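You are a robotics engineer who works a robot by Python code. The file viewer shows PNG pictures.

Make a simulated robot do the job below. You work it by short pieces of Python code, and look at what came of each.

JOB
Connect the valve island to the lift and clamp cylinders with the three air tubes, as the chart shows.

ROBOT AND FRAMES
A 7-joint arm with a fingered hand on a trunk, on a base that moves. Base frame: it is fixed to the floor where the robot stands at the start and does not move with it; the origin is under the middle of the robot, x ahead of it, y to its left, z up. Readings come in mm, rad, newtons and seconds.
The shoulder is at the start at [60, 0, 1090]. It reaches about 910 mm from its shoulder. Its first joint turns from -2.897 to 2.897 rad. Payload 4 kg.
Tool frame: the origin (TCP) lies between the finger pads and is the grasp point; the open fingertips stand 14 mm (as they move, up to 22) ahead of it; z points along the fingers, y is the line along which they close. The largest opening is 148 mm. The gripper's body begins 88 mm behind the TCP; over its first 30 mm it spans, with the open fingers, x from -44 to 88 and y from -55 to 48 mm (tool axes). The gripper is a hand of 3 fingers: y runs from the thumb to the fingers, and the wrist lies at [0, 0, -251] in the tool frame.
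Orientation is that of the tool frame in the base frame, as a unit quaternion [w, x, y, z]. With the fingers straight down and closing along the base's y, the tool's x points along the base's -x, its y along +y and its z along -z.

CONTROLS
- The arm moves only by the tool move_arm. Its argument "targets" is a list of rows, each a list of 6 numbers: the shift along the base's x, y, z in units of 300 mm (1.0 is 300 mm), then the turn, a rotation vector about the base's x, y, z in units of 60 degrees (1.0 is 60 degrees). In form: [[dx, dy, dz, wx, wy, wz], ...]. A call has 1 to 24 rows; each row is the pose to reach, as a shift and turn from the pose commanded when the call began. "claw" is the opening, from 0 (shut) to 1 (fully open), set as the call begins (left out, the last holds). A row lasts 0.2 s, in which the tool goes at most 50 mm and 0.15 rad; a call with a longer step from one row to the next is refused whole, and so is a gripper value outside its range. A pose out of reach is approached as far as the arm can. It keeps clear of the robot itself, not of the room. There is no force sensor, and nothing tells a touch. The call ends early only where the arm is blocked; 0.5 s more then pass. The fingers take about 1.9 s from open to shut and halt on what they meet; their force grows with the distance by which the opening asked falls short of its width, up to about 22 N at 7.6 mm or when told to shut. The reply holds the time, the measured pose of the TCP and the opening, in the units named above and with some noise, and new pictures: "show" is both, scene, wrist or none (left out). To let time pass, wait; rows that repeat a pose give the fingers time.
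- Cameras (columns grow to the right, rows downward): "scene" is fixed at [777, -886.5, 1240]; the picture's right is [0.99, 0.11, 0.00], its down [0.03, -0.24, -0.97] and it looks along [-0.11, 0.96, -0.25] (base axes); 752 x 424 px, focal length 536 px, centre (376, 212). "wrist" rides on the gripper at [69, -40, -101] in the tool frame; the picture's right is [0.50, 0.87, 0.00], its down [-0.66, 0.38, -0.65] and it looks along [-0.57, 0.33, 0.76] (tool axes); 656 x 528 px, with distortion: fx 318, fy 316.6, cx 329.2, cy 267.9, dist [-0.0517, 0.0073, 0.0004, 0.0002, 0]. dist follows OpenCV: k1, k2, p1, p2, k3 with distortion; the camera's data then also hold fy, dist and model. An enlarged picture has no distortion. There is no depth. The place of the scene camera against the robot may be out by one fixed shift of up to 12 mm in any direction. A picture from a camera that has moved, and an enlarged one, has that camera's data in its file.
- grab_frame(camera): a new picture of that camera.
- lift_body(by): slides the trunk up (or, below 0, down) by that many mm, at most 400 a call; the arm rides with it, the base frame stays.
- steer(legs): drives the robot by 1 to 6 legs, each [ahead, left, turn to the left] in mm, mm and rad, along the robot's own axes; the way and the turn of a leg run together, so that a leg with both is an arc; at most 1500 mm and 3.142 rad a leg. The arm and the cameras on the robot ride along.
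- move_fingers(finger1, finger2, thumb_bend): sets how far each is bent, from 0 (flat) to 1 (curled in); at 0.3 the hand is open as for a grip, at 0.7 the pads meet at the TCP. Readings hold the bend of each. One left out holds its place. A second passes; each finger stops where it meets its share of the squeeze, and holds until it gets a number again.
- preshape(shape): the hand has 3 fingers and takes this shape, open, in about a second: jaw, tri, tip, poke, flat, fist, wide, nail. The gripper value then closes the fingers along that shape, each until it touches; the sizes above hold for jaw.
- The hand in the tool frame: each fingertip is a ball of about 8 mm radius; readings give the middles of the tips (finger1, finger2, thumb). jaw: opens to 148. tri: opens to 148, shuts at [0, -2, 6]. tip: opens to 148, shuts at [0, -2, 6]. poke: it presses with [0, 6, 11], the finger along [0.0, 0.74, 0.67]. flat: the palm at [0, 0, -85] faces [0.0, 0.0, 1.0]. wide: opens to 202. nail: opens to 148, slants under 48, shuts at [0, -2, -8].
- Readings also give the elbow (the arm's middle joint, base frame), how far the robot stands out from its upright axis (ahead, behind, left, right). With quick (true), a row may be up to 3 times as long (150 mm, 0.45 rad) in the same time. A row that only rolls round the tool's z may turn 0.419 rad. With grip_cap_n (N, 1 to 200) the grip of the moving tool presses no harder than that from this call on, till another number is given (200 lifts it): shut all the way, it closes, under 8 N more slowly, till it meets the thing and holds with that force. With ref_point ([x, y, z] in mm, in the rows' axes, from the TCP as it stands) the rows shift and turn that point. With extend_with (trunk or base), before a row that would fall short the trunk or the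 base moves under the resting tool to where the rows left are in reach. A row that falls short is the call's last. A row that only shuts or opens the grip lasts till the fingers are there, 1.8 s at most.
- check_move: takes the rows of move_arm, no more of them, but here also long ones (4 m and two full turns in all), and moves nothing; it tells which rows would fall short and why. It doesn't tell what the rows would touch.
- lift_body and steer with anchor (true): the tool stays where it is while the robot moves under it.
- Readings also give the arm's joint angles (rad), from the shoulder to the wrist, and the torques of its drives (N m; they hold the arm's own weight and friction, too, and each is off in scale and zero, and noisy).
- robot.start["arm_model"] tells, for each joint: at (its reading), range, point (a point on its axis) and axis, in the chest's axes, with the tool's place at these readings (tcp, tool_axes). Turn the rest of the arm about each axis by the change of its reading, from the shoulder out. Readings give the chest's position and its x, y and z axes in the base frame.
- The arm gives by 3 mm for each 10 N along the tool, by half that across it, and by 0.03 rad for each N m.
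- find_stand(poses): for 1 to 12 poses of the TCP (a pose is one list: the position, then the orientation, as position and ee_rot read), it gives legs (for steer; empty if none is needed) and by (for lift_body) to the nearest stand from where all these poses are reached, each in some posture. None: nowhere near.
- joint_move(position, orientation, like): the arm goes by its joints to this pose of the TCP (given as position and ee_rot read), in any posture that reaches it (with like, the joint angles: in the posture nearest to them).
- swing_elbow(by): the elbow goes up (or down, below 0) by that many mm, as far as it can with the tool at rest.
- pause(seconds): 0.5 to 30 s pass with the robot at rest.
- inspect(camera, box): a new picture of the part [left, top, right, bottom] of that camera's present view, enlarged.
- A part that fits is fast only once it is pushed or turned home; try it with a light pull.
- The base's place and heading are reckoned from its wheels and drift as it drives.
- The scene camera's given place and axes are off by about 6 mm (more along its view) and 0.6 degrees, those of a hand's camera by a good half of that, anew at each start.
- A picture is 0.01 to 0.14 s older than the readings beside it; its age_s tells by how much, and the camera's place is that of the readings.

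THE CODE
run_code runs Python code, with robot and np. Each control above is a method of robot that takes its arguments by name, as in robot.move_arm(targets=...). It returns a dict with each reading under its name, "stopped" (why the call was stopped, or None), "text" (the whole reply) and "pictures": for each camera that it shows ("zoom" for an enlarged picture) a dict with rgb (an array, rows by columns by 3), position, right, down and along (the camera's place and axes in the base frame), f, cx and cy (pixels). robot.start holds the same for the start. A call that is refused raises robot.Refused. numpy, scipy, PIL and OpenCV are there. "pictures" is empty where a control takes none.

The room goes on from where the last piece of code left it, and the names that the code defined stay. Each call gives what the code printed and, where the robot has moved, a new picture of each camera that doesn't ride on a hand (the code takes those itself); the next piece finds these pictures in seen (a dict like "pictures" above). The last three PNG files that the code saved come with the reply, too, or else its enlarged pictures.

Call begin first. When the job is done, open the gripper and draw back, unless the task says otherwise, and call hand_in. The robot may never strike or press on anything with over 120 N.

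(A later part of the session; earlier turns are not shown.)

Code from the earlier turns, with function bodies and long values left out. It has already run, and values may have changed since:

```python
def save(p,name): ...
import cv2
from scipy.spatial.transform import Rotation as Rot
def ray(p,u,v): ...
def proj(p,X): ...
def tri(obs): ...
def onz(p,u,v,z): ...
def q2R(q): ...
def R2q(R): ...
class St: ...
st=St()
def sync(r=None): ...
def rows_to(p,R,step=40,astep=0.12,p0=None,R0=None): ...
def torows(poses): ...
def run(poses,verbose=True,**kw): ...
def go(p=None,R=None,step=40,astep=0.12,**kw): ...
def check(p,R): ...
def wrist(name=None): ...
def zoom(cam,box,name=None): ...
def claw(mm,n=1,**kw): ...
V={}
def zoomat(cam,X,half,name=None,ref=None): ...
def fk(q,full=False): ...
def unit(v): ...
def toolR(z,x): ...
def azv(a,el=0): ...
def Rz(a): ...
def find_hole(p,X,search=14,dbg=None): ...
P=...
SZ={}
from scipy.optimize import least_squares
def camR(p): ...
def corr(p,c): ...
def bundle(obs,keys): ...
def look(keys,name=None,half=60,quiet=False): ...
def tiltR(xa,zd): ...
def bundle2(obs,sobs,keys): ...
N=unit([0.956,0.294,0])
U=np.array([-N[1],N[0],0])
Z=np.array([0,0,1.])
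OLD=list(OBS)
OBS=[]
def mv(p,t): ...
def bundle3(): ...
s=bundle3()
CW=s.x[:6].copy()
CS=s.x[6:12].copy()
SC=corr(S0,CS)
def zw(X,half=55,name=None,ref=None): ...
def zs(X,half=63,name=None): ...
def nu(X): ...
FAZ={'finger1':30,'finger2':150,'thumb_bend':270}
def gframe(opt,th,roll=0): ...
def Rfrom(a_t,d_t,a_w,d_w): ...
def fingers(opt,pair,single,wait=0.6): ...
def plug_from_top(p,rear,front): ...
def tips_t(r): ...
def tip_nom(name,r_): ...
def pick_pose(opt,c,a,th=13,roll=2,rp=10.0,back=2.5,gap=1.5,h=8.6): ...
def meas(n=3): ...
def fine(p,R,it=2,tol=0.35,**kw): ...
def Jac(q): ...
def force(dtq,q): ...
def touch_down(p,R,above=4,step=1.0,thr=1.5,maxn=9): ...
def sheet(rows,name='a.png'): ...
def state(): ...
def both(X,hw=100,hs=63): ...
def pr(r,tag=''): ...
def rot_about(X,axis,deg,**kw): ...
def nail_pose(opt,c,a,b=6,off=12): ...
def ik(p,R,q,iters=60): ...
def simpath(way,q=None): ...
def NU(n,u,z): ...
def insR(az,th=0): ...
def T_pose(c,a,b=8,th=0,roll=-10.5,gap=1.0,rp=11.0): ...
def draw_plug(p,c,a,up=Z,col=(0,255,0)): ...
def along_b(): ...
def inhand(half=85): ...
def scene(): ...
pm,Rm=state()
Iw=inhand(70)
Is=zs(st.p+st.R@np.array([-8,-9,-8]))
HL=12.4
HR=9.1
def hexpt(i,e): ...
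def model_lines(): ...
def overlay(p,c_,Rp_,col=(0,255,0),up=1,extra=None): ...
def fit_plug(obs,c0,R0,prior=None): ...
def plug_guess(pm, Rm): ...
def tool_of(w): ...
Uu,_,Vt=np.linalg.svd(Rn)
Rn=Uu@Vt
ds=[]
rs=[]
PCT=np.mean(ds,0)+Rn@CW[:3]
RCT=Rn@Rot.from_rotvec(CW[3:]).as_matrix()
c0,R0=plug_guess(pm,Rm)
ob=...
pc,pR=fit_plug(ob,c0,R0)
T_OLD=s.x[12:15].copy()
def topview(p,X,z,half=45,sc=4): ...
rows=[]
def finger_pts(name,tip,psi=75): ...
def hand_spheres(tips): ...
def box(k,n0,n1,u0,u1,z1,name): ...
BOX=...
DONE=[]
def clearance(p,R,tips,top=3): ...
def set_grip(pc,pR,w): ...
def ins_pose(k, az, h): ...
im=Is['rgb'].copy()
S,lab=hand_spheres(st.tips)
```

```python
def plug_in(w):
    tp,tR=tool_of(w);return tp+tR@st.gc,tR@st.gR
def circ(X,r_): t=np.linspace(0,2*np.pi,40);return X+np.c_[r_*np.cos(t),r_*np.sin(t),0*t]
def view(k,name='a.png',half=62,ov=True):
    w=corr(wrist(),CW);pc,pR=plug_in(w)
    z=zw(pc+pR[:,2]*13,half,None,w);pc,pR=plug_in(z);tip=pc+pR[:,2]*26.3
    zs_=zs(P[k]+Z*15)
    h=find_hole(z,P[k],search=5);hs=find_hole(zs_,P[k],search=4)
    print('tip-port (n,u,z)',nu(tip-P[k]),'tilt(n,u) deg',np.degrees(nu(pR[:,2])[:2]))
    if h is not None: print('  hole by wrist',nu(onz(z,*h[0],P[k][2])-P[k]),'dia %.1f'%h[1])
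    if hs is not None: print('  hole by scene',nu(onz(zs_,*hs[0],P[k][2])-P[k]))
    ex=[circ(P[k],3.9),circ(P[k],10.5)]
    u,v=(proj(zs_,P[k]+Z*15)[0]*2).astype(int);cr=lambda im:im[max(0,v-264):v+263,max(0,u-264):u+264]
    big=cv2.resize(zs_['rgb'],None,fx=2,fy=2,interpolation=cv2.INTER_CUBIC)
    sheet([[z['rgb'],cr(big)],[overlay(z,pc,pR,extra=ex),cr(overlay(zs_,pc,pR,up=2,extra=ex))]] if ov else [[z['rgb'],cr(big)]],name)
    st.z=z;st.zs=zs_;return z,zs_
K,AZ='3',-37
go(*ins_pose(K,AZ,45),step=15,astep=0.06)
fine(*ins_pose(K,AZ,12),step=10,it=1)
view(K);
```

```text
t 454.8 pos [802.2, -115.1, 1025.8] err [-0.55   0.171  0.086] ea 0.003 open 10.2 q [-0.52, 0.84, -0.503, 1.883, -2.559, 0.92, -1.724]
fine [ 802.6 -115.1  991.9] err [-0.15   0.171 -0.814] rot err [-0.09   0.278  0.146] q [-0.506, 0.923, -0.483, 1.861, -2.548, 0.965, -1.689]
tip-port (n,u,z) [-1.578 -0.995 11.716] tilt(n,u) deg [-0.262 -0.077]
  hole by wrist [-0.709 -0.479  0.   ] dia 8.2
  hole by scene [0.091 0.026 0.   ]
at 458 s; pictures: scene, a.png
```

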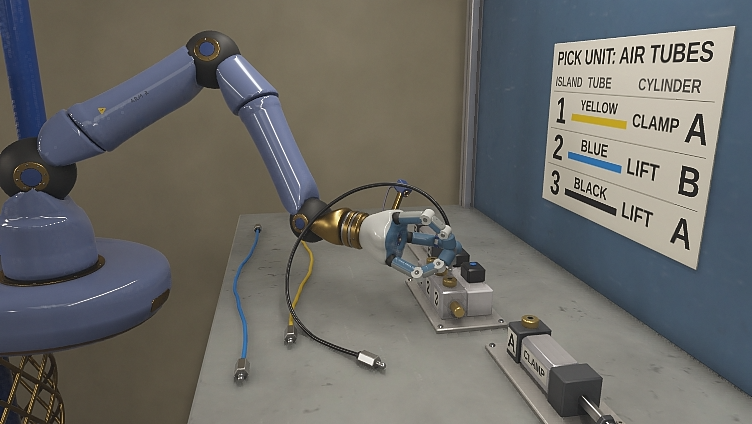

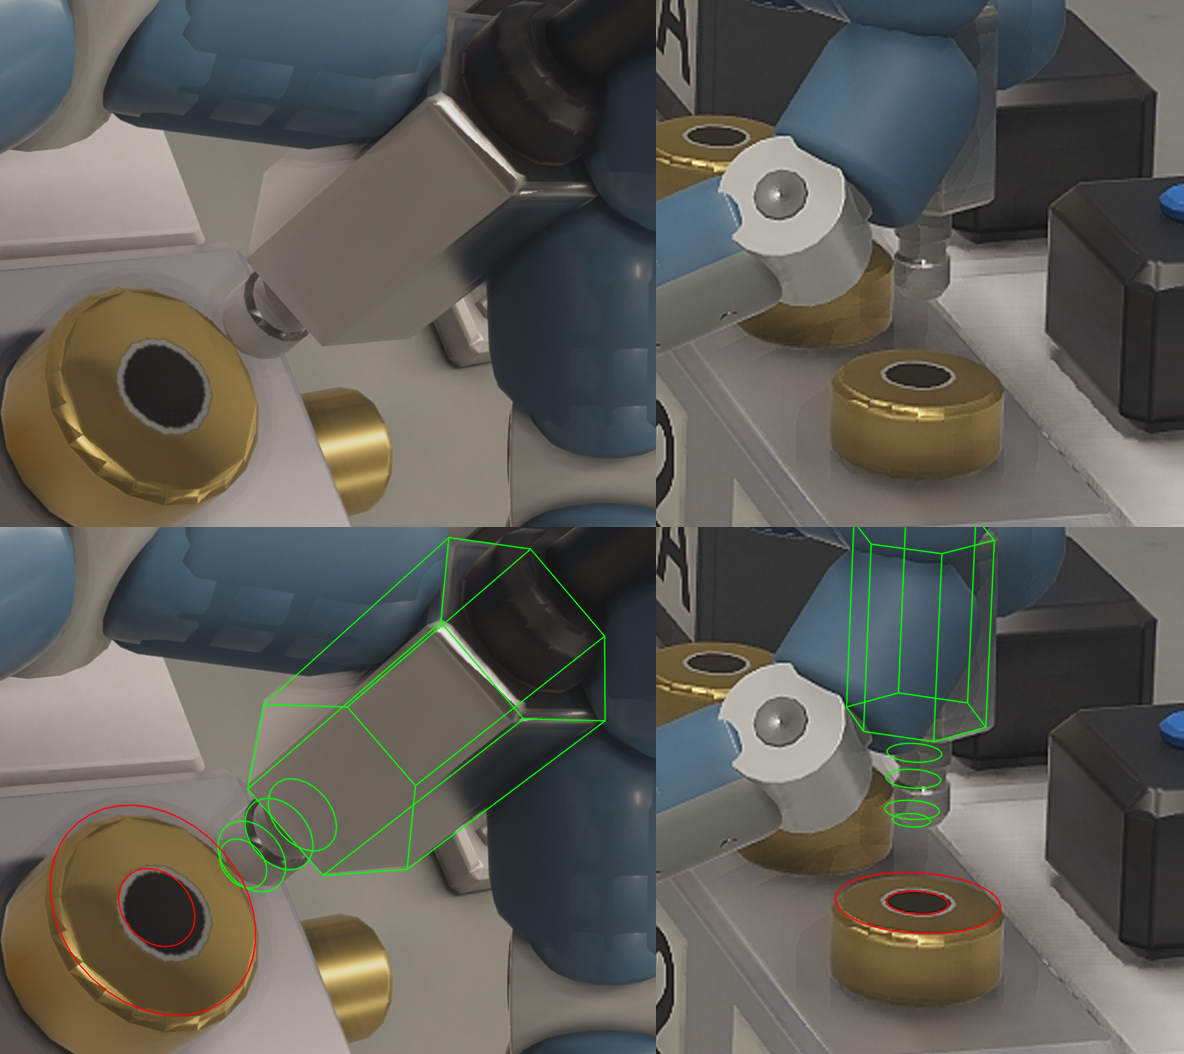

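```python
go(st.p+NU(0.4,1.4,-8.5),step=4,verbose=False);pm,Rm=meas(3);t0=st.tq.copy();print(pm-ins_pose(K,AZ,0)[0]);view(K);
```

```text
[-0.35   0.971  4.486]
tip-port (n,u,z) [-1.395 -0.6    3.353] tilt(n,u) deg [-0.16   0.011]
  hole by wrist [-1.064 -0.063  0.   ] dia 8.7
  hole by scene [0.08 0.01 0.  ]
at 461 s; pictures: scene, a.png
```

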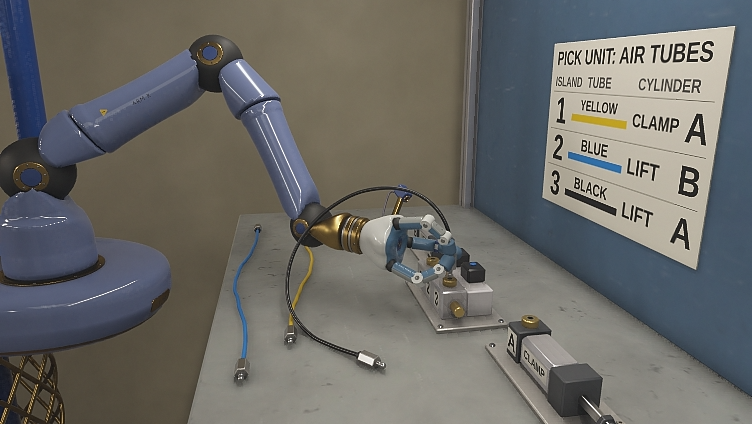

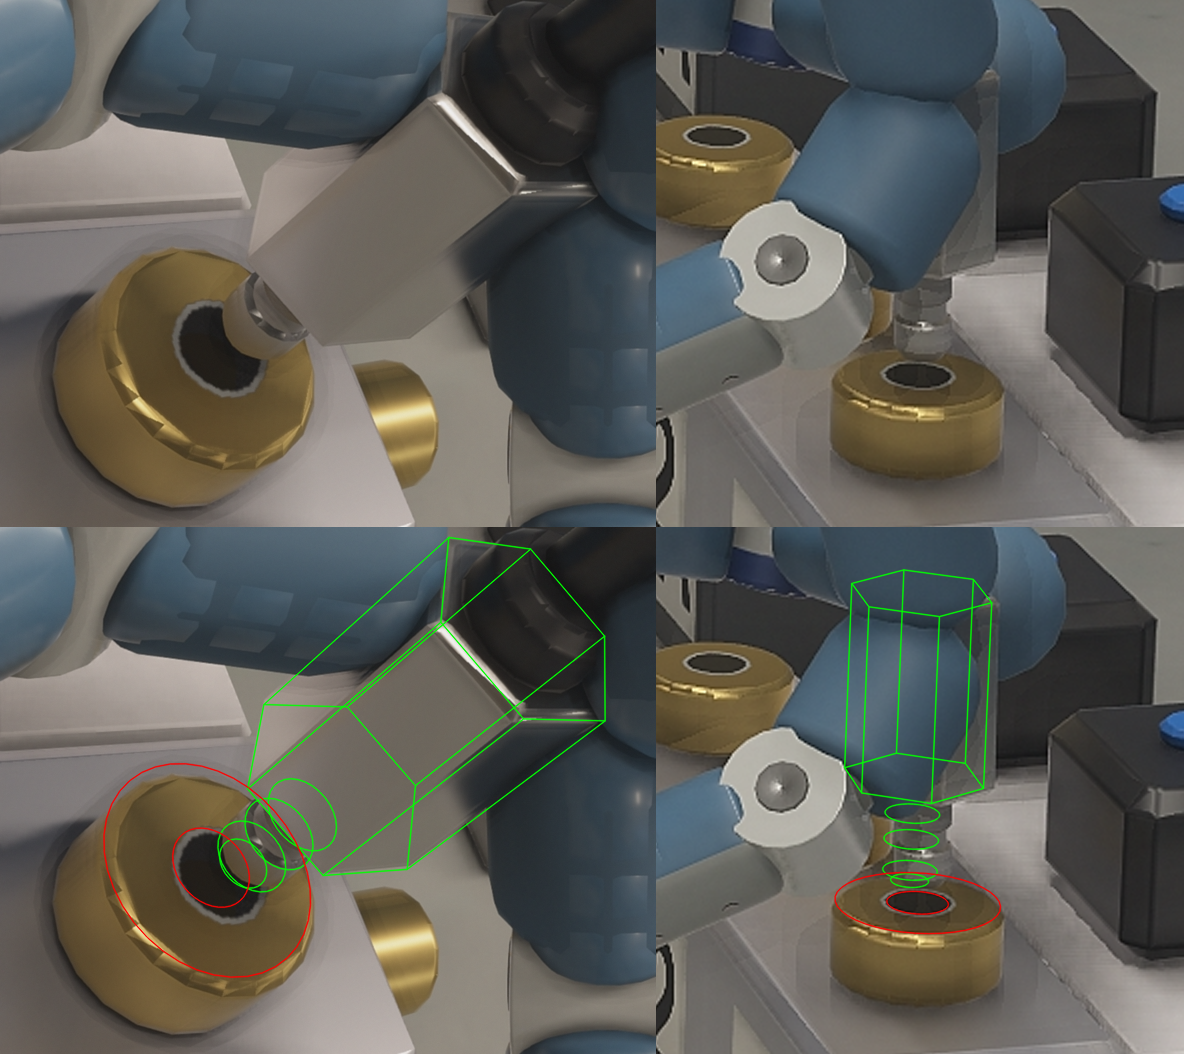

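```python
def hh(pm,Rm,k): return nu(pm+Rm@(st.gc+st.ga*26.3)-P[k])
def push(k,n,step=2,fmax=8):
    for i in range(n):
        go(st.p-[0,0,step],verbose=False);pm,Rm=meas(2);F=force(st.tq-t0,st.r['joint angles'])
        print('cmd h %.1f'%hh(st.p,st.R,k)[2],'meas',hh(pm,Rm,k).round(1),'F',nu(F).round(1),st.tips.round(1).tolist())
        if F[2]>fmax: break
go(st.p+NU(0,1.1,-1.5),verbose=False);pm,Rm=meas(3);t0=st.tq.copy();print(hh(pm,Rm,K))
push(K,5,2,5);view(K);
```

```text
[-1.179  1.443  2.7  ]
cmd h -0.0 meas [0.4 2.2 1.3] F [ 0.8 -0.4 -0.3] [[6.0, 5.0, -8.8], [-6.2, 6.5, -7.3], [0.2, -21.5, -7.5]]
cmd h -2.0 meas [ 0.2  2.  -2.4] F [ 0.  -0.3  0.5] [[6.0, 5.0, -8.8], [-6.2, 6.5, -7.3], [0.2, -21.5, -7.5]]
cmd h -4.0 meas [ 2.   3.5 -3.5] F [ 0.4 -0.4  2.1] [[6.0, 5.0, -8.8], [-6.2, 6.5, -7.3], [0.2, -21.5, -7.5]]
cmd h -6.0 meas [ 0.4  1.7 -5. ] F [ 0.6 -0.4  4.1] [[5.6, 3.9, -9.9], [-6.2, 6.5, -7.3], [0.2, -21.5, -7.5]]
cmd h -8.0 meas [-0.8  3.5 -6.6] F [ 0.7 -0.6  4.5] [[5.6, 3.9, -9.9], [-6.2, 6.5, -7.3], [0.2, -21.5, -7.5]]
tip-port (n,u,z) [-1.671  1.826 -7.725] tilt(n,u) deg [-0.208  0.037]
at 470 s; pictures: scene, a.png
```

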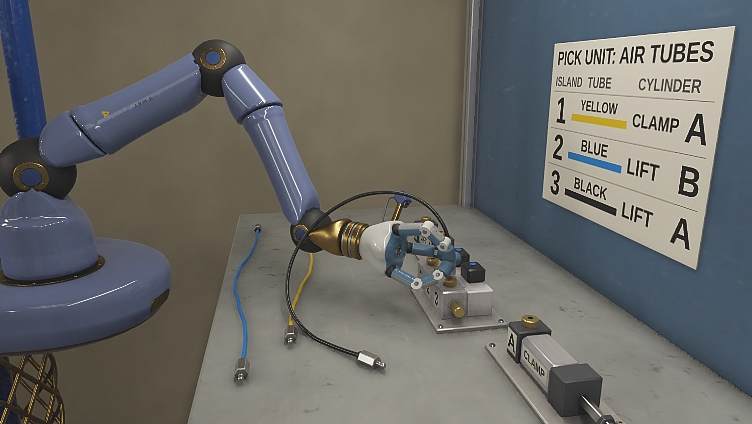

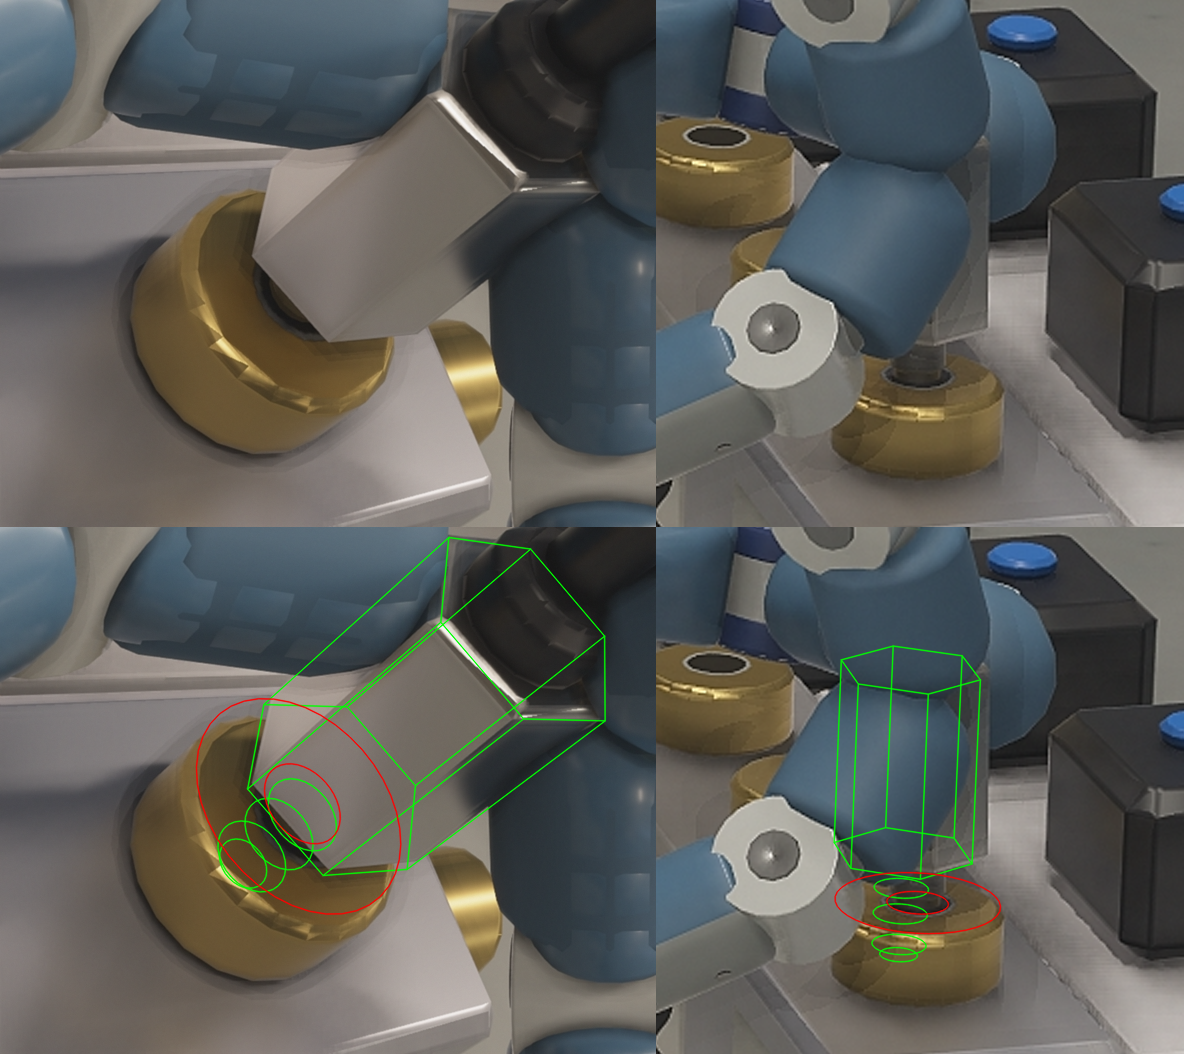

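```python
pr(claw(8,grip_cap_n=14))
push(K,5,2,18);view(K,ov=False);
```

```text
470.6 nail 10.3 [0.75, 0.74, 0.56] [[5.6, 3.9, -9.9], [-6.2, 6.5, -7.3], [0.2, -21.5, -7.5]]
cmd h -10.0 meas [ 0.   2.3 -6.9] F [ 0.6 -0.5  7.2] [[6.2, 3.7, -9.3], [-6.2, 6.5, -7.3], [0.2, -21.5, -7.5]]
cmd h -12.0 meas [ 1.2  1.9 -8.7] F [ 0.3 -0.2  9.1] [[7.4, 4.9, -9.6], [-6.2, 6.5, -7.3], [0.2, -21.5, -7.5]]
cmd h -14.0 meas [  1.    2.1 -10.3] F [ 0.2 -0.2  9.3] [[6.8, 5.3, -7.9], [-5.0, 5.4, -7.7], [0.2, -21.5, -7.5]]
cmd h -16.0 meas [  0.2   1.1 -10.4] F [ 0.4 -0.1 10.8] [[7.7, 5.3, -8.3], [-5.0, 5.4, -7.7], [0.2, -21.5, -7.5]]
cmd h -18.0 meas [ -0.9   0.5 -11.5] F [ 0.2 -0.2 12.3] [[7.7, 5.3, -8.3], [-3.6, 5.1, -8.6], [0.2, -21.5, -7.5]]
tip-port (n,u,z) [ -0.499   1.065 -11.921] tilt(n,u) deg [0.202 0.103]
at 478 s; pictures: scene, a.png
```

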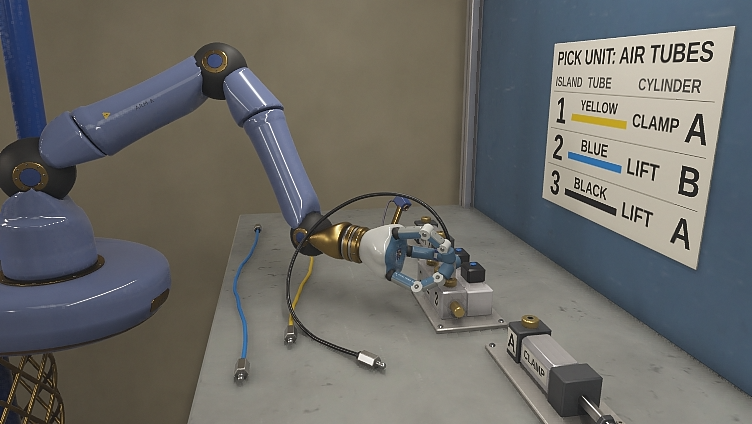

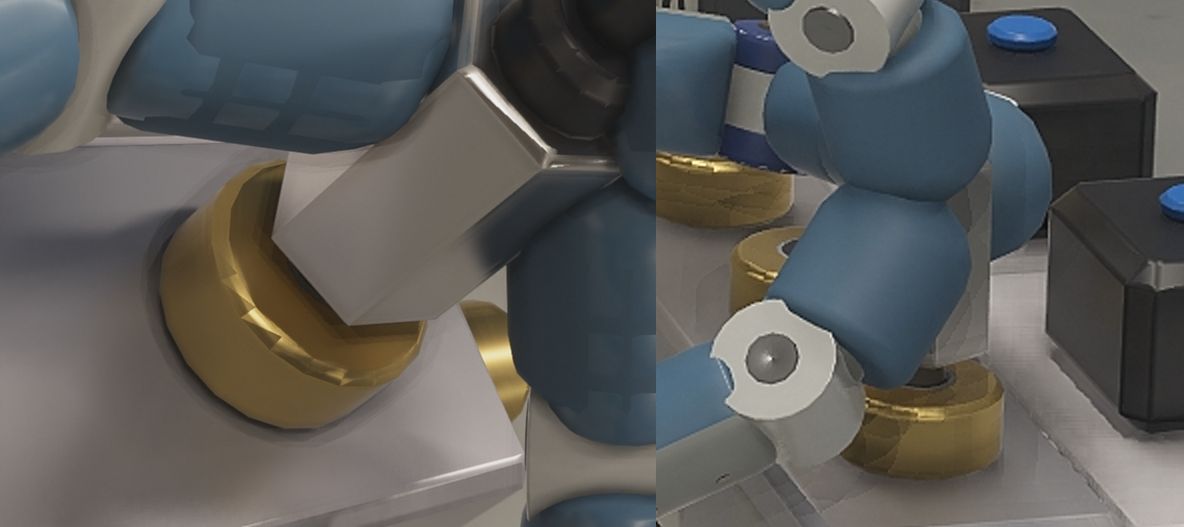

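```python
pr(claw(8,grip_cap_n=200))
push(K,6,2,26);view(K,ov=False);
```

```text
478.3 nail 10.1 [0.74, 0.75, 0.56] [[7.7, 5.3, -8.3], [-3.6, 5.1, -8.6], [0.2, -21.5, -7.5]]
cmd h -20.0 meas [  0.2   1.4 -15.1] F [-0.1 -0.2  9.5] [[7.7, 5.3, -8.3], [-3.6, 5.1, -8.6], [0.2, -21.5, -7.5]]
cmd h -22.0 meas [ -0.1   1.3 -16.5] F [ 0.2 -1.5 12.4] [[8.0, 5.8, -7.7], [-4.0, 6.8, -8.7], [0.4, -19.9, -6.9]]
cmd h -24.0 meas [ -0.6   0.9 -16. ] F [ 0.3 -1.7 14. ] [[8.5, 5.3, -7.6], [-4.0, 6.8, -8.7], [0.4, -19.9, -6.9]]
cmd h -26.0 meas [ -0.    1.5 -18.9] F [-0.4 -1.7 15. ] [[10.5, 6.2, -7.3], [-3.1, 7.1, -8.4], [0.4, -19.9, -6.9]]
cmd h -28.0 meas [  0.4   2.5 -20.7] F [-1.5 -1.  16.9] [[11.2, 6.9, -6.6], [-3.1, 7.1, -8.4], [0.1, -20.2, -7.0]]
cmd h -30.0 meas [ -0.2   2.5 -19.6] F [-1.7 -1.2 19.2] [[11.2, 6.9, -6.6], [-3.1, 7.1, -8.4], [0.1, -20.2, -7.0]]
tip-port (n,u,z) [ -1.438   2.028 -22.218] tilt(n,u) deg [0.329 0.226]
at 487 s; pictures: scene, a.png
```

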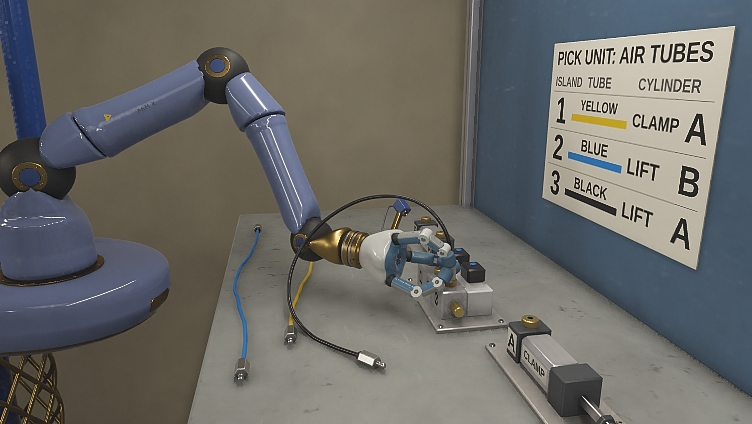

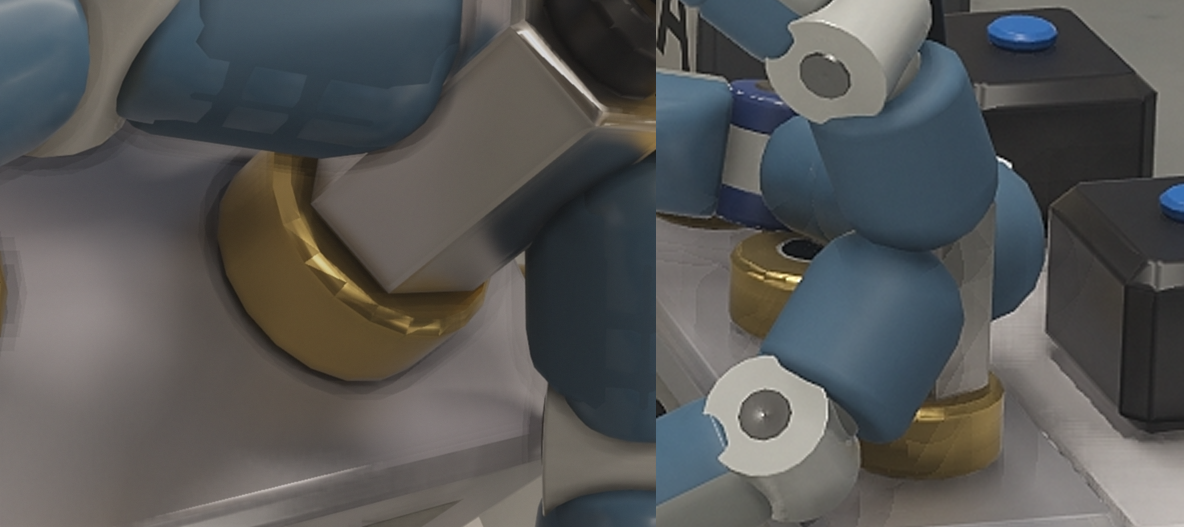

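```python
go(st.p+[0,0,8],step=3,verbose=False)
def pull(k,n,step=2,fmin=-5):
    for i in range(n):
        go(st.p+[0,0,step],verbose=False);pm,Rm=meas(2);F=force(st.tq-t0,st.r['joint angles'])
        print('cmd h %.1f'%hh(st.p,st.R,k)[2],'meas',hh(pm,Rm,k).round(1),'F',nu(F).round(1))
        if F[2]<fmin: break
pull(K,7,2,-6);view(K,ov=False);
```

```text
cmd h -20.0 meas [ -0.5   1.4 -18.5] F [-0.4 -1.3  3.8]
cmd h -18.0 meas [ -0.4   2.1 -18.2] F [-1.  -2.3  1.6]
cmd h -16.0 meas [ -1.6   3.2 -16. ] F [ 0.2 -3.1 -0.8]
cmd h -14.0 meas [ -0.3   2.9 -13. ] F [-0.7 -2.6 -2.6]
cmd h -12.0 meas [ -0.8   1.1 -13.2] F [ 0.  -1.6 -5.5]
cmd h -10.0 meas [  0.5   2.1 -11.8] F [-0.  -1.1 -5.7]
cmd h -8.0 meas [ 0.8  1.3 -9.8] F [-0.3 -2.2 -5.8]
tip-port (n,u,z) [-0.155  1.47  -9.108] tilt(n,u) deg [-0.288 -0.074]
at 499 s; pictures: scene, a.png
```

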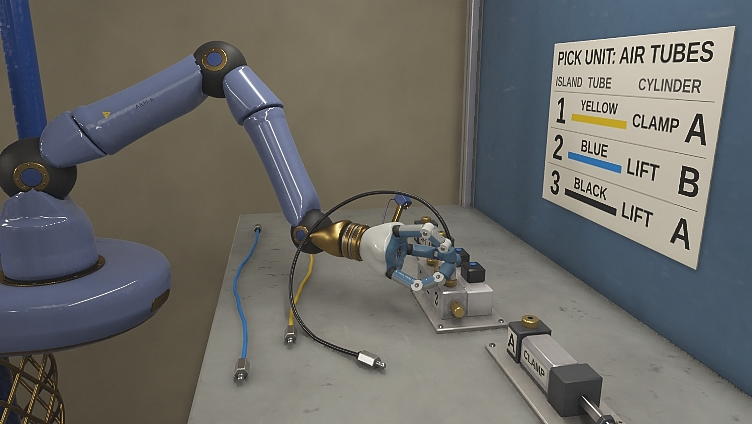

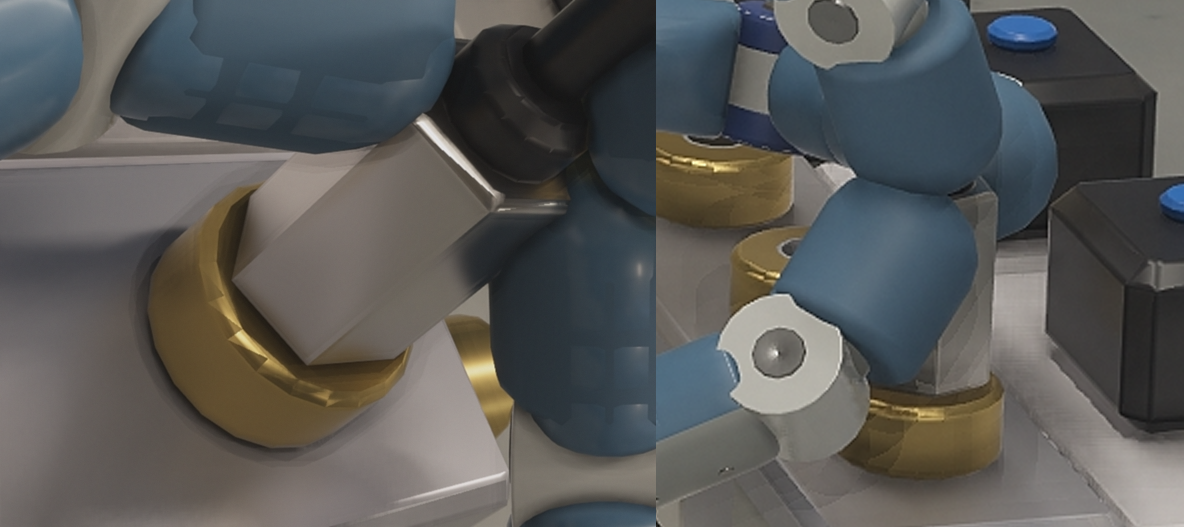

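```python
def release(k,back=70):
    tips=st.tips.copy();tips[2]=[0,-31,-3]
    print(clearance(st.p,st.R,tips,3))
    go(st.p-[0,0,2],verbose=False)
    pr(robot.move_fingers(thumb_bend=0.50));pr(robot.pause(seconds=0.5))
    go(st.p+st.R@np.array([0,3,0])+[0,0,3],verbose=False)
    go(st.p-st.R[:,2]*30+[0,0,4],step=8,verbose=False)
    go(st.p-st.R[:,2]*(back-30)+[0,0,25],step=15,verbose=False)
    DONE.append(k)
release(K)
sheet([[wrist(),zs(P[K]+Z*15)]])
```

```text
[(-0.5, 'sol2', 'thumb_b.1'), (7.2, 'port3', 'finger2.0'), (7.4, 'manif', 'finger2.1')]
 500.2 fingers 25.0 [0.74, 0.73, 0.42] [[6.9, 4.6, -6.8], [-7.6, 6.9, -7.5], [-0.3, -33.0, -2.2]]
 500.7 fingers 24.5 [0.74, 0.73, 0.43] [[6.9, 4.6, -6.8], [-7.6, 6.9, -7.5], [-0.3, -33.0, -2.2]]
at 504 s; pictures: scene, a.png
```

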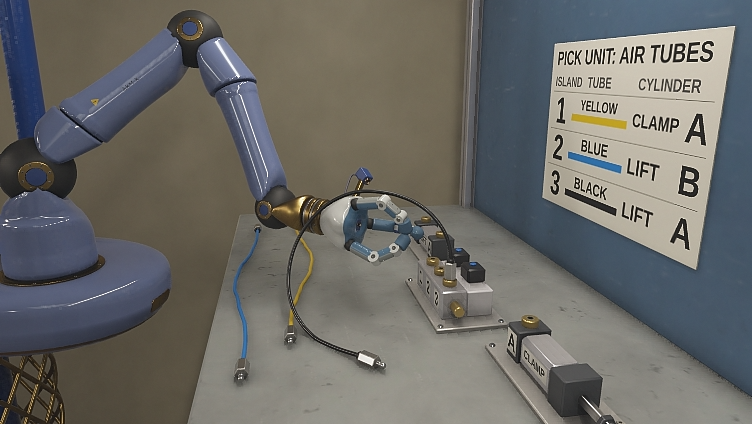

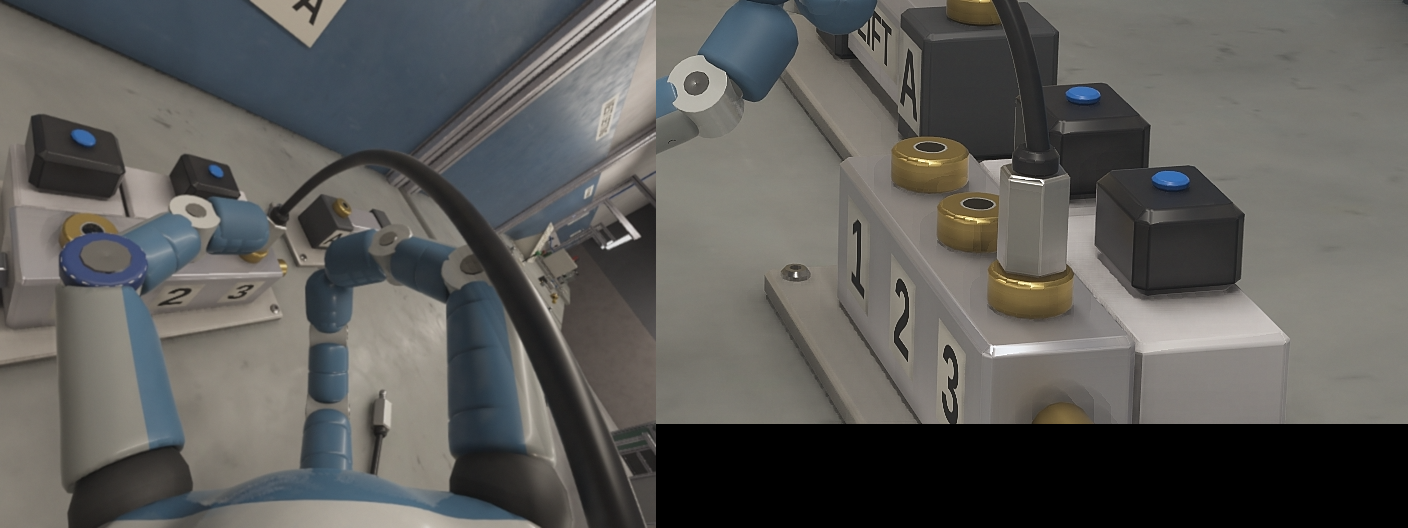

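```python
go(st.p+U*90+[0,0,20],step=20)
go(NU(600,0,1060),insR(-65,35),step=30,astep=0.1)
Bf=onz(SC,257.5,228.5,889);print(Bf,nu(Bf))
go(NU(500,130,1020),tiltR(282,-Z),step=30,astep=0.1)
def prep():
    robot.preshape(shape='nail');pr(claw(8,grip_cap_n=6));robot.pause(seconds=1);robot.move_fingers(thumb_bend=0.47);pr(robot.pause(seconds=1.5))
prep()
go(Bf+NU(-10,-10,55),tiltR(282,-Z));robot.pause(seconds=0.5)
w=corr(wrist(),CW);V['y1']=zw(Bf,60,'b.png',w);sheet([[w,zs(Bf,63)]])
```

```text
t 505.3 pos [709.4, -6.1, 1027.7] err [-0.53  -0.726  0.638] ea 0.006 open 24.7 q [-0.815, 0.724, -0.438, 2.114, -2.244, 1.068, -1.869]
t 507.6 pos [574.1, 177.6, 1059.9] err [ 0.607  1.233 -0.1  ] ea 0.008 open 24.5 q [-0.993, 0.618, -0.094, 1.511, -0.908, 1.368, -2.611]
[351.416 300.509 889.   ] [424.224 183.936 889.   ]
t 510.6 pos [438.7, 271.3, 1021.0] err [-0.998  0.07   1.   ] ea 0.004 open 24.5 q [-0.738, 0.417, 0.143, 1.621, -0.065, 1.108, -2.457]
 514.7 nail 8.6 [0.73, 0.73, 0.61] [[9.7, 6.1, -8.2], [-10.7, 4.5, -9.3], [0.1, -12.2, -7.8]]
 518.5 fingers 28.9 [0.73, 0.73, 0.44] [[10.1, 6.9, -7.3], [-9.6, 6.4, -7.3], [0.2, -36.4, -4.1]]
t 519.7 pos [343.1, 288.3, 943.7] err [-1.697  0.289 -0.3  ] ea 0.004 open 28.9 q [-0.887, 0.417, 0.192, 1.895, -0.105, 0.84, -2.224]
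at 520 s; pictures: scene, b.png, a.png
```

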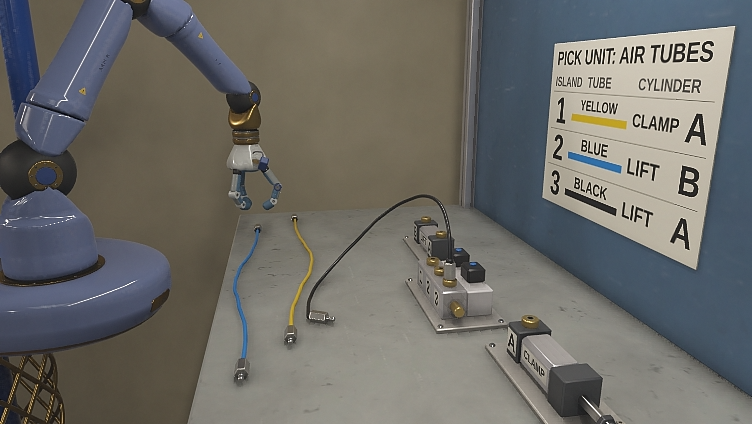

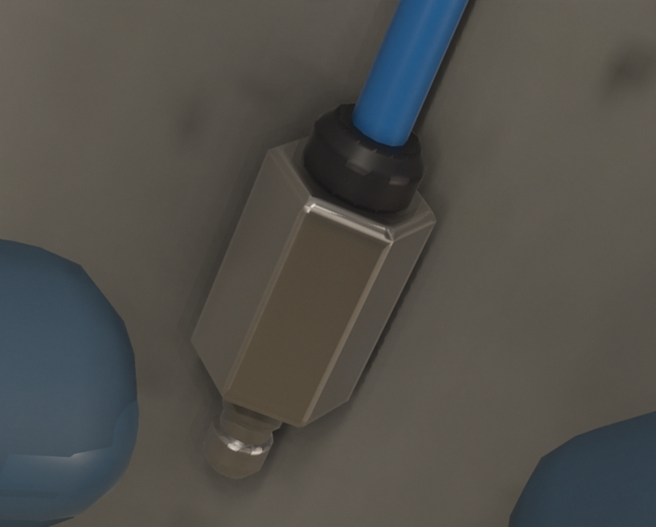

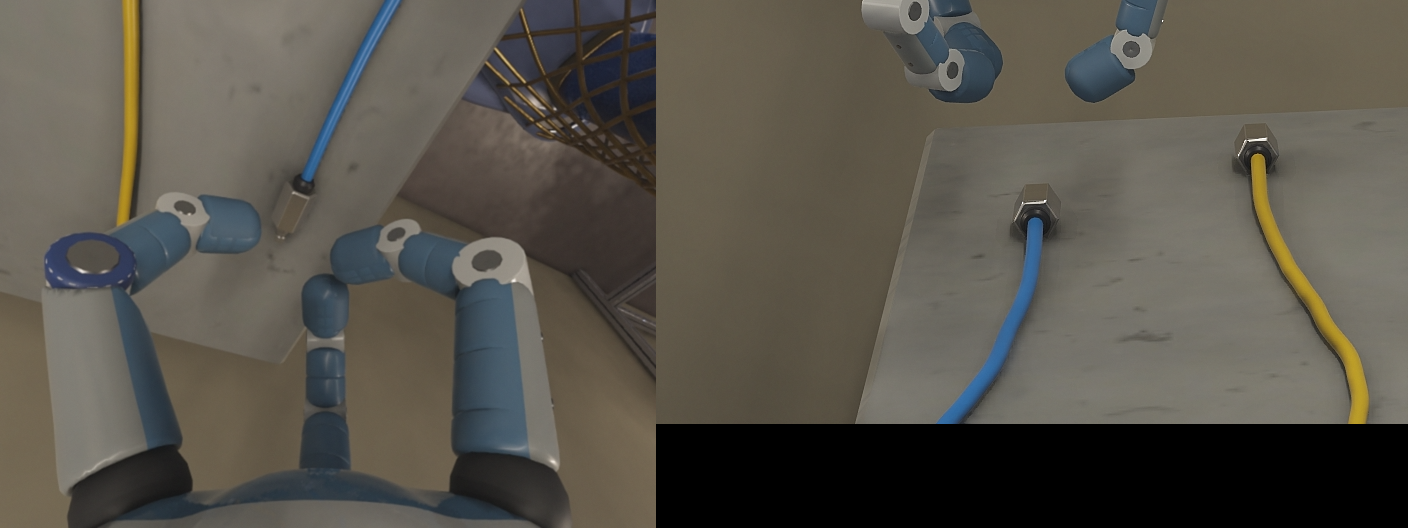

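```python
cB,aB=plug_from_top(V['y1'],[(308,206),(392,243)],[(222,397),(303,427)])
go(NU(480,130,1060),tiltR(240,-Z),verbose=False)
go(NU(480,20,1130),tiltR(120,-Z),verbose=False);claw(148,grip_cap_n=200)
Wa=corr(wrist('a.png'),CW)
Sa=zs(NU(600,-280,980),130,'b.png');print(nu(onz(SC,320,318,888)))
```

```text
plug c [351.387 303.903 888.   ] az 106.6 len 24.5 w 9.0 9.2
[ 532.734 -320.762  888.   ]
at 528 s; pictures: scene, a.png, b.png
```

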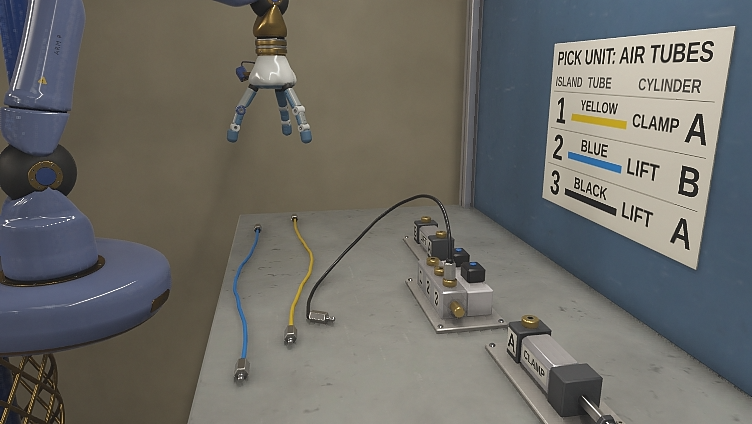

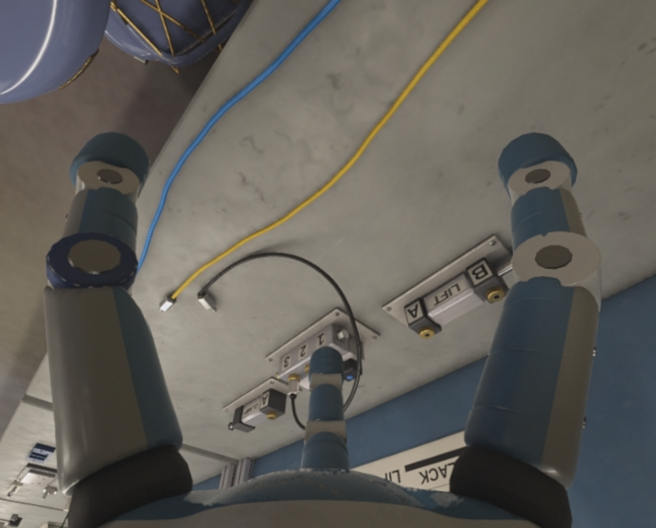

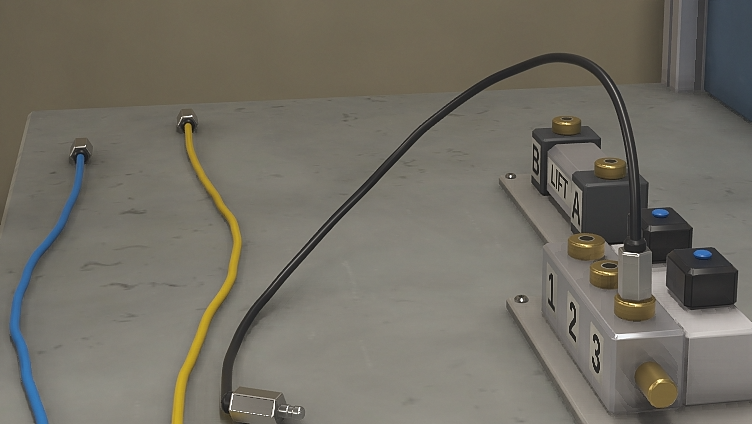

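```python
prep()
Kn=onz(SC,320,318,888)
go(NU(480,-200,1120),tiltR(140,-Z),verbose=False)
go(NU(500,-340,1050),tiltR(150,-Z),verbose=False)
go(Kn+NU(0,0,75),tiltR(150,-Z),step=20);robot.pause(seconds=0.5)
w=corr(wrist(),CW);V['y1']=zw(Kn,60,'b.png',w);V['ys']=zs(Kn,63);sheet([[w,V['ys']]])
```

```text
531.9 nail 9.0 [0.73, 0.73, 0.61] [[10.2, 6.6, -8.9], [-9.2, 5.8, -7.9], [0.0, -13.0, -8.3]]
 535.7 fingers 28.6 [0.73, 0.73, 0.44] [[10.0, 6.5, -8.1], [-10.3, 6.2, -8.2], [0.7, -36.5, -3.5]]
t 540.1 pos [602.8, -151.5, 963.3] err [-0.685 -1.503  0.3  ] ea 0.002 open 28.6 q [-0.234, 0.553, -0.501, 1.669, 0.304, 0.997, -1.422]
at 541 s; pictures: scene, b.png, a.png
```

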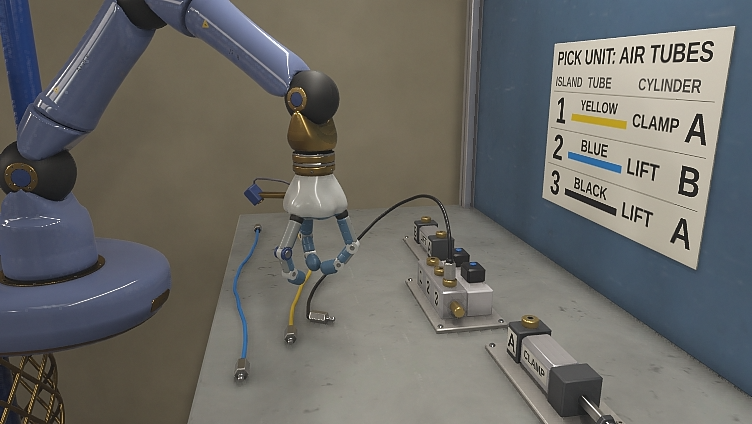

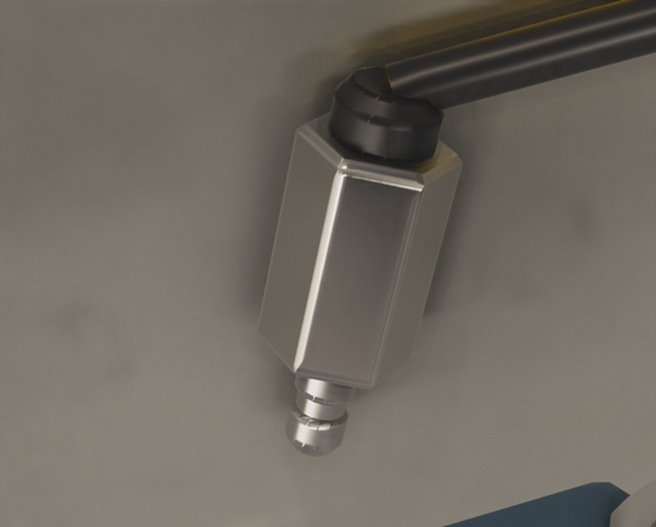

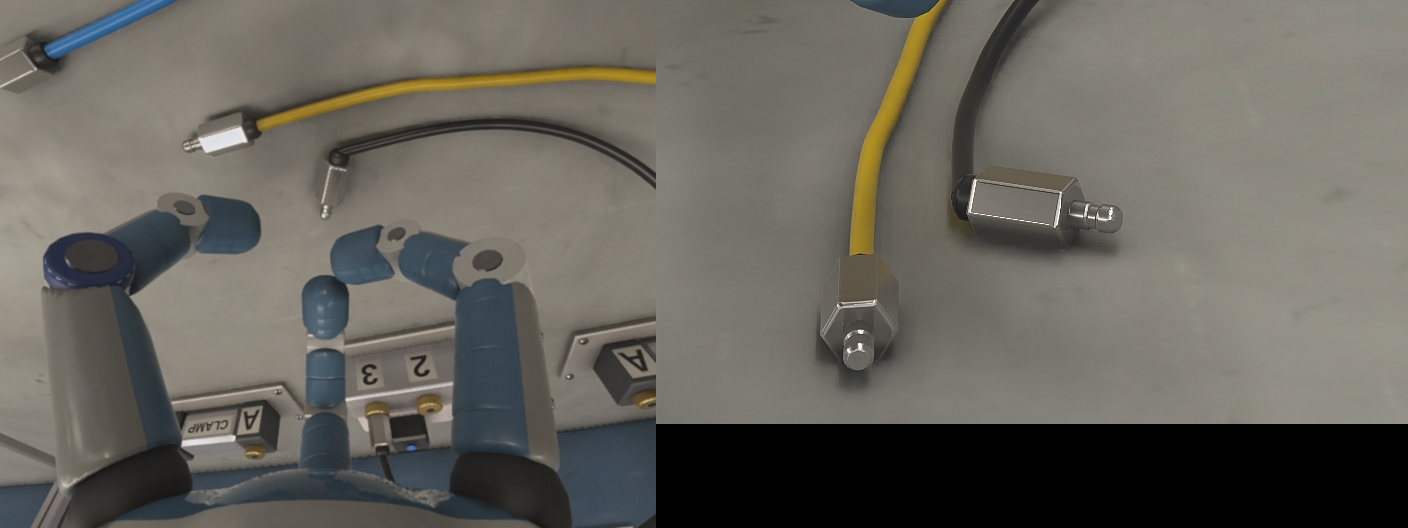

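```python
c,a=plug_from_top(V['y1'],[(341,172),(426,188)],[(295,373),(373,389)])
def T_grab(c,a,b=7,cap=8,pics=True):
    global t0
    pp,Rp=T_pose(c,a,b=b,roll=-7,gap=0.7)
    go(pp+[0,0,25],Rp,verbose=False,step=20)
    fine(pp+[0,0,10],Rp,step=15,it=1)
    t0=touch_down(pp,Rp,above=3,thr=1.2,maxn=7)
    pm,Rm=meas(2);e=(c-pm-Rm@[0,0,-7.7])@a;print('b',e)
    if abs(e-b)>1.0:
        go(st.p+[0,0,2],verbose=False);go(st.p+a*(e-b)*0.9,verbose=False);go(st.p-[0,0,2],verbose=False);pm,Rm=meas(2);print('b',(c-pm-Rm@[0,0,-7.7])@a)
    L=[both(c)]
    r=claw(8,grip_cap_n=2);pr(r);state()
    piv=st.p+st.R@np.array([0,5.5,-7.7]);sw=Rp@gframe('T',0,-7)[1]
    rot_about(piv,np.cross(-sw,Z),-6.5,astep=0.04);state()
    r=claw(8,grip_cap_n=cap);pr(r);state()
    go(st.p+[0,0,12],step=8,verbose=False);state();L.append(both(c+[0,0,9]));return L
L=T_grab(c,a,b=-6);sheet(L)
```

```text
plug c [ 601.75  -146.851  888.   ] az -12.0 len 24.3 w 9.1 9.1
fine [ 609.5 -139.6  891. ] err [-0.134 -0.994  0.172] rot err [-0.136  0.088  0.02 ] q [-0.284, 0.696, -0.457, 1.686, 0.222, 0.843, -1.592]
fine [ 608.6 -139.2  883.5] err [-1.034 -0.594 -0.328] rot err [-0.136  0.088  0.02 ] q [-0.279, 0.71, -0.45, 1.688, 0.225, 0.827, -1.592]
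touch [ 609.3 -137.9  880.3] [-0.334  0.706 -0.528] [0.139 0.117 2.325] [7.6, 8.1, 10.0]
b -5.551005420375146
 555.7 nail 18.5 [0.73, 0.73, 0.55] [[9.4, 6.9, -8.6], [-11.1, 5.4, -8.6], [0.0, -23.8, -7.5]]
[ 609.1 -137.9  880.1] F [-0.152 -0.055  1.836] [0.73, 0.73, 0.54] [[8.9, 6.3, -9.6], [-9.5, 6.3, -8.5], [0.1, -23.0, -8.0]] [8.9, 7.7, 10.9]
[ 608.9 -137.9  880.1] F [-0.158 -1.037  2.55 ] [0.74, 0.74, 0.55] [[8.6, 5.4, -9.0], [-8.0, 6.5, -7.4], [-0.1, -21.7, -8.7]] [9.1, 7.4, 9.0]
 559.4 nail 13.7 [0.74, 0.74, 0.56] [[6.9, 5.8, -9.3], [-8.1, 5.3, -9.4], [-0.3, -21.0, -8.2]]
[ 608.8 -138.   880. ] F [-0.132 -1.361  2.318] [0.74, 0.74, 0.56] [[6.9, 5.8, -9.3], [-8.1, 5.3, -9.4], [-0.3, -21.0, -8.2]] [9.2, 9.3, 8.5]
[ 610.  -138.3  889.7] F [-0.449 -0.39   0.277] [0.74, 0.74, 0.56] [[7.1, 6.4, -8.6], [-8.1, 5.3, -9.4], [-0.3, -21.0, -8.2]] [18.2, 19.0, 18.1]
at 562 s; pictures: scene, a.png
```

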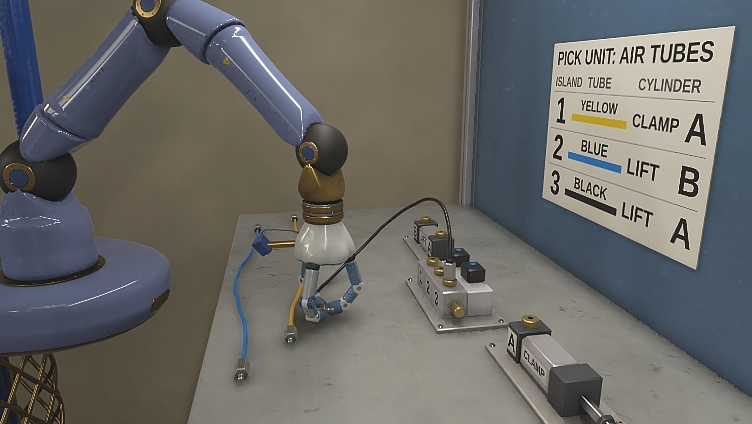

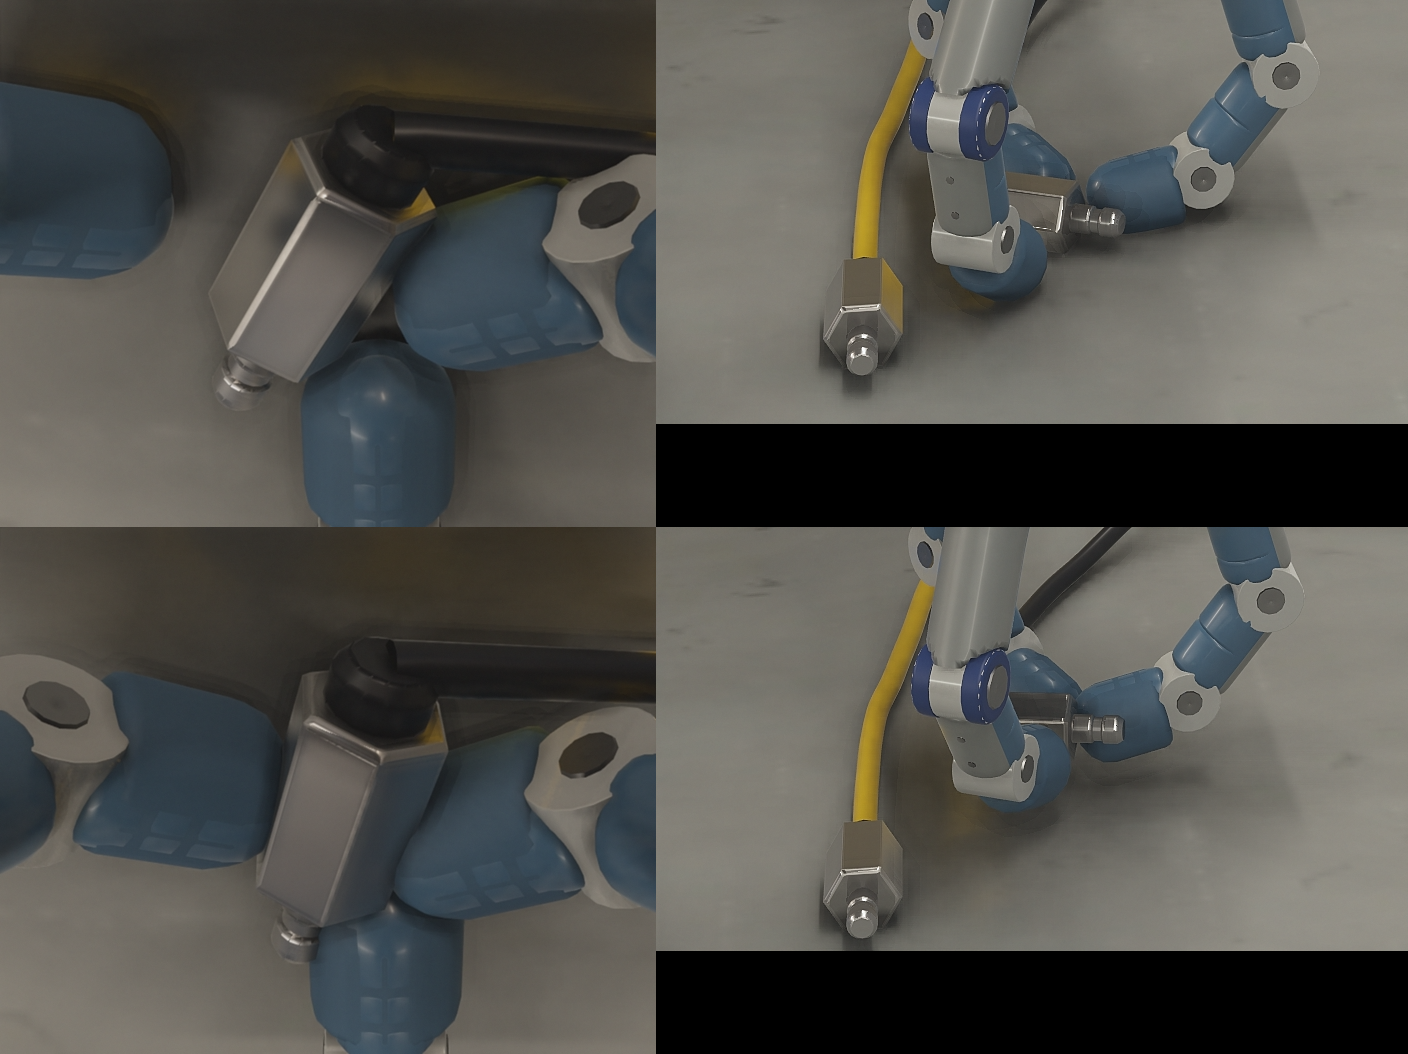

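```python
go(st.p+[0,0,25],step=10,verbose=False)
R1=Rz(-50)@st.R;go(st.p+NU(10,-35,0),R1,step=15,astep=0.08,verbose=False);A=wrist()
R1=Rz(-45)@st.R;go(st.p+NU(35,-50,0),R1,step=15,astep=0.08,verbose=False);B=wrist();state()
sheet([[A,B],[inhand(100),zs(st.p,100)]])
```

```text
[ 677.2 -206.4  915.2] F [ 1.99   0.228 -5.473] [0.74, 0.74, 0.56] [[7.2, 5.2, -8.9], [-7.3, 5.7, -8.0], [-0.3, -21.0, -8.2]] [44.0, 43.2, 43.6]
at 570 s; pictures: scene, a.png
```

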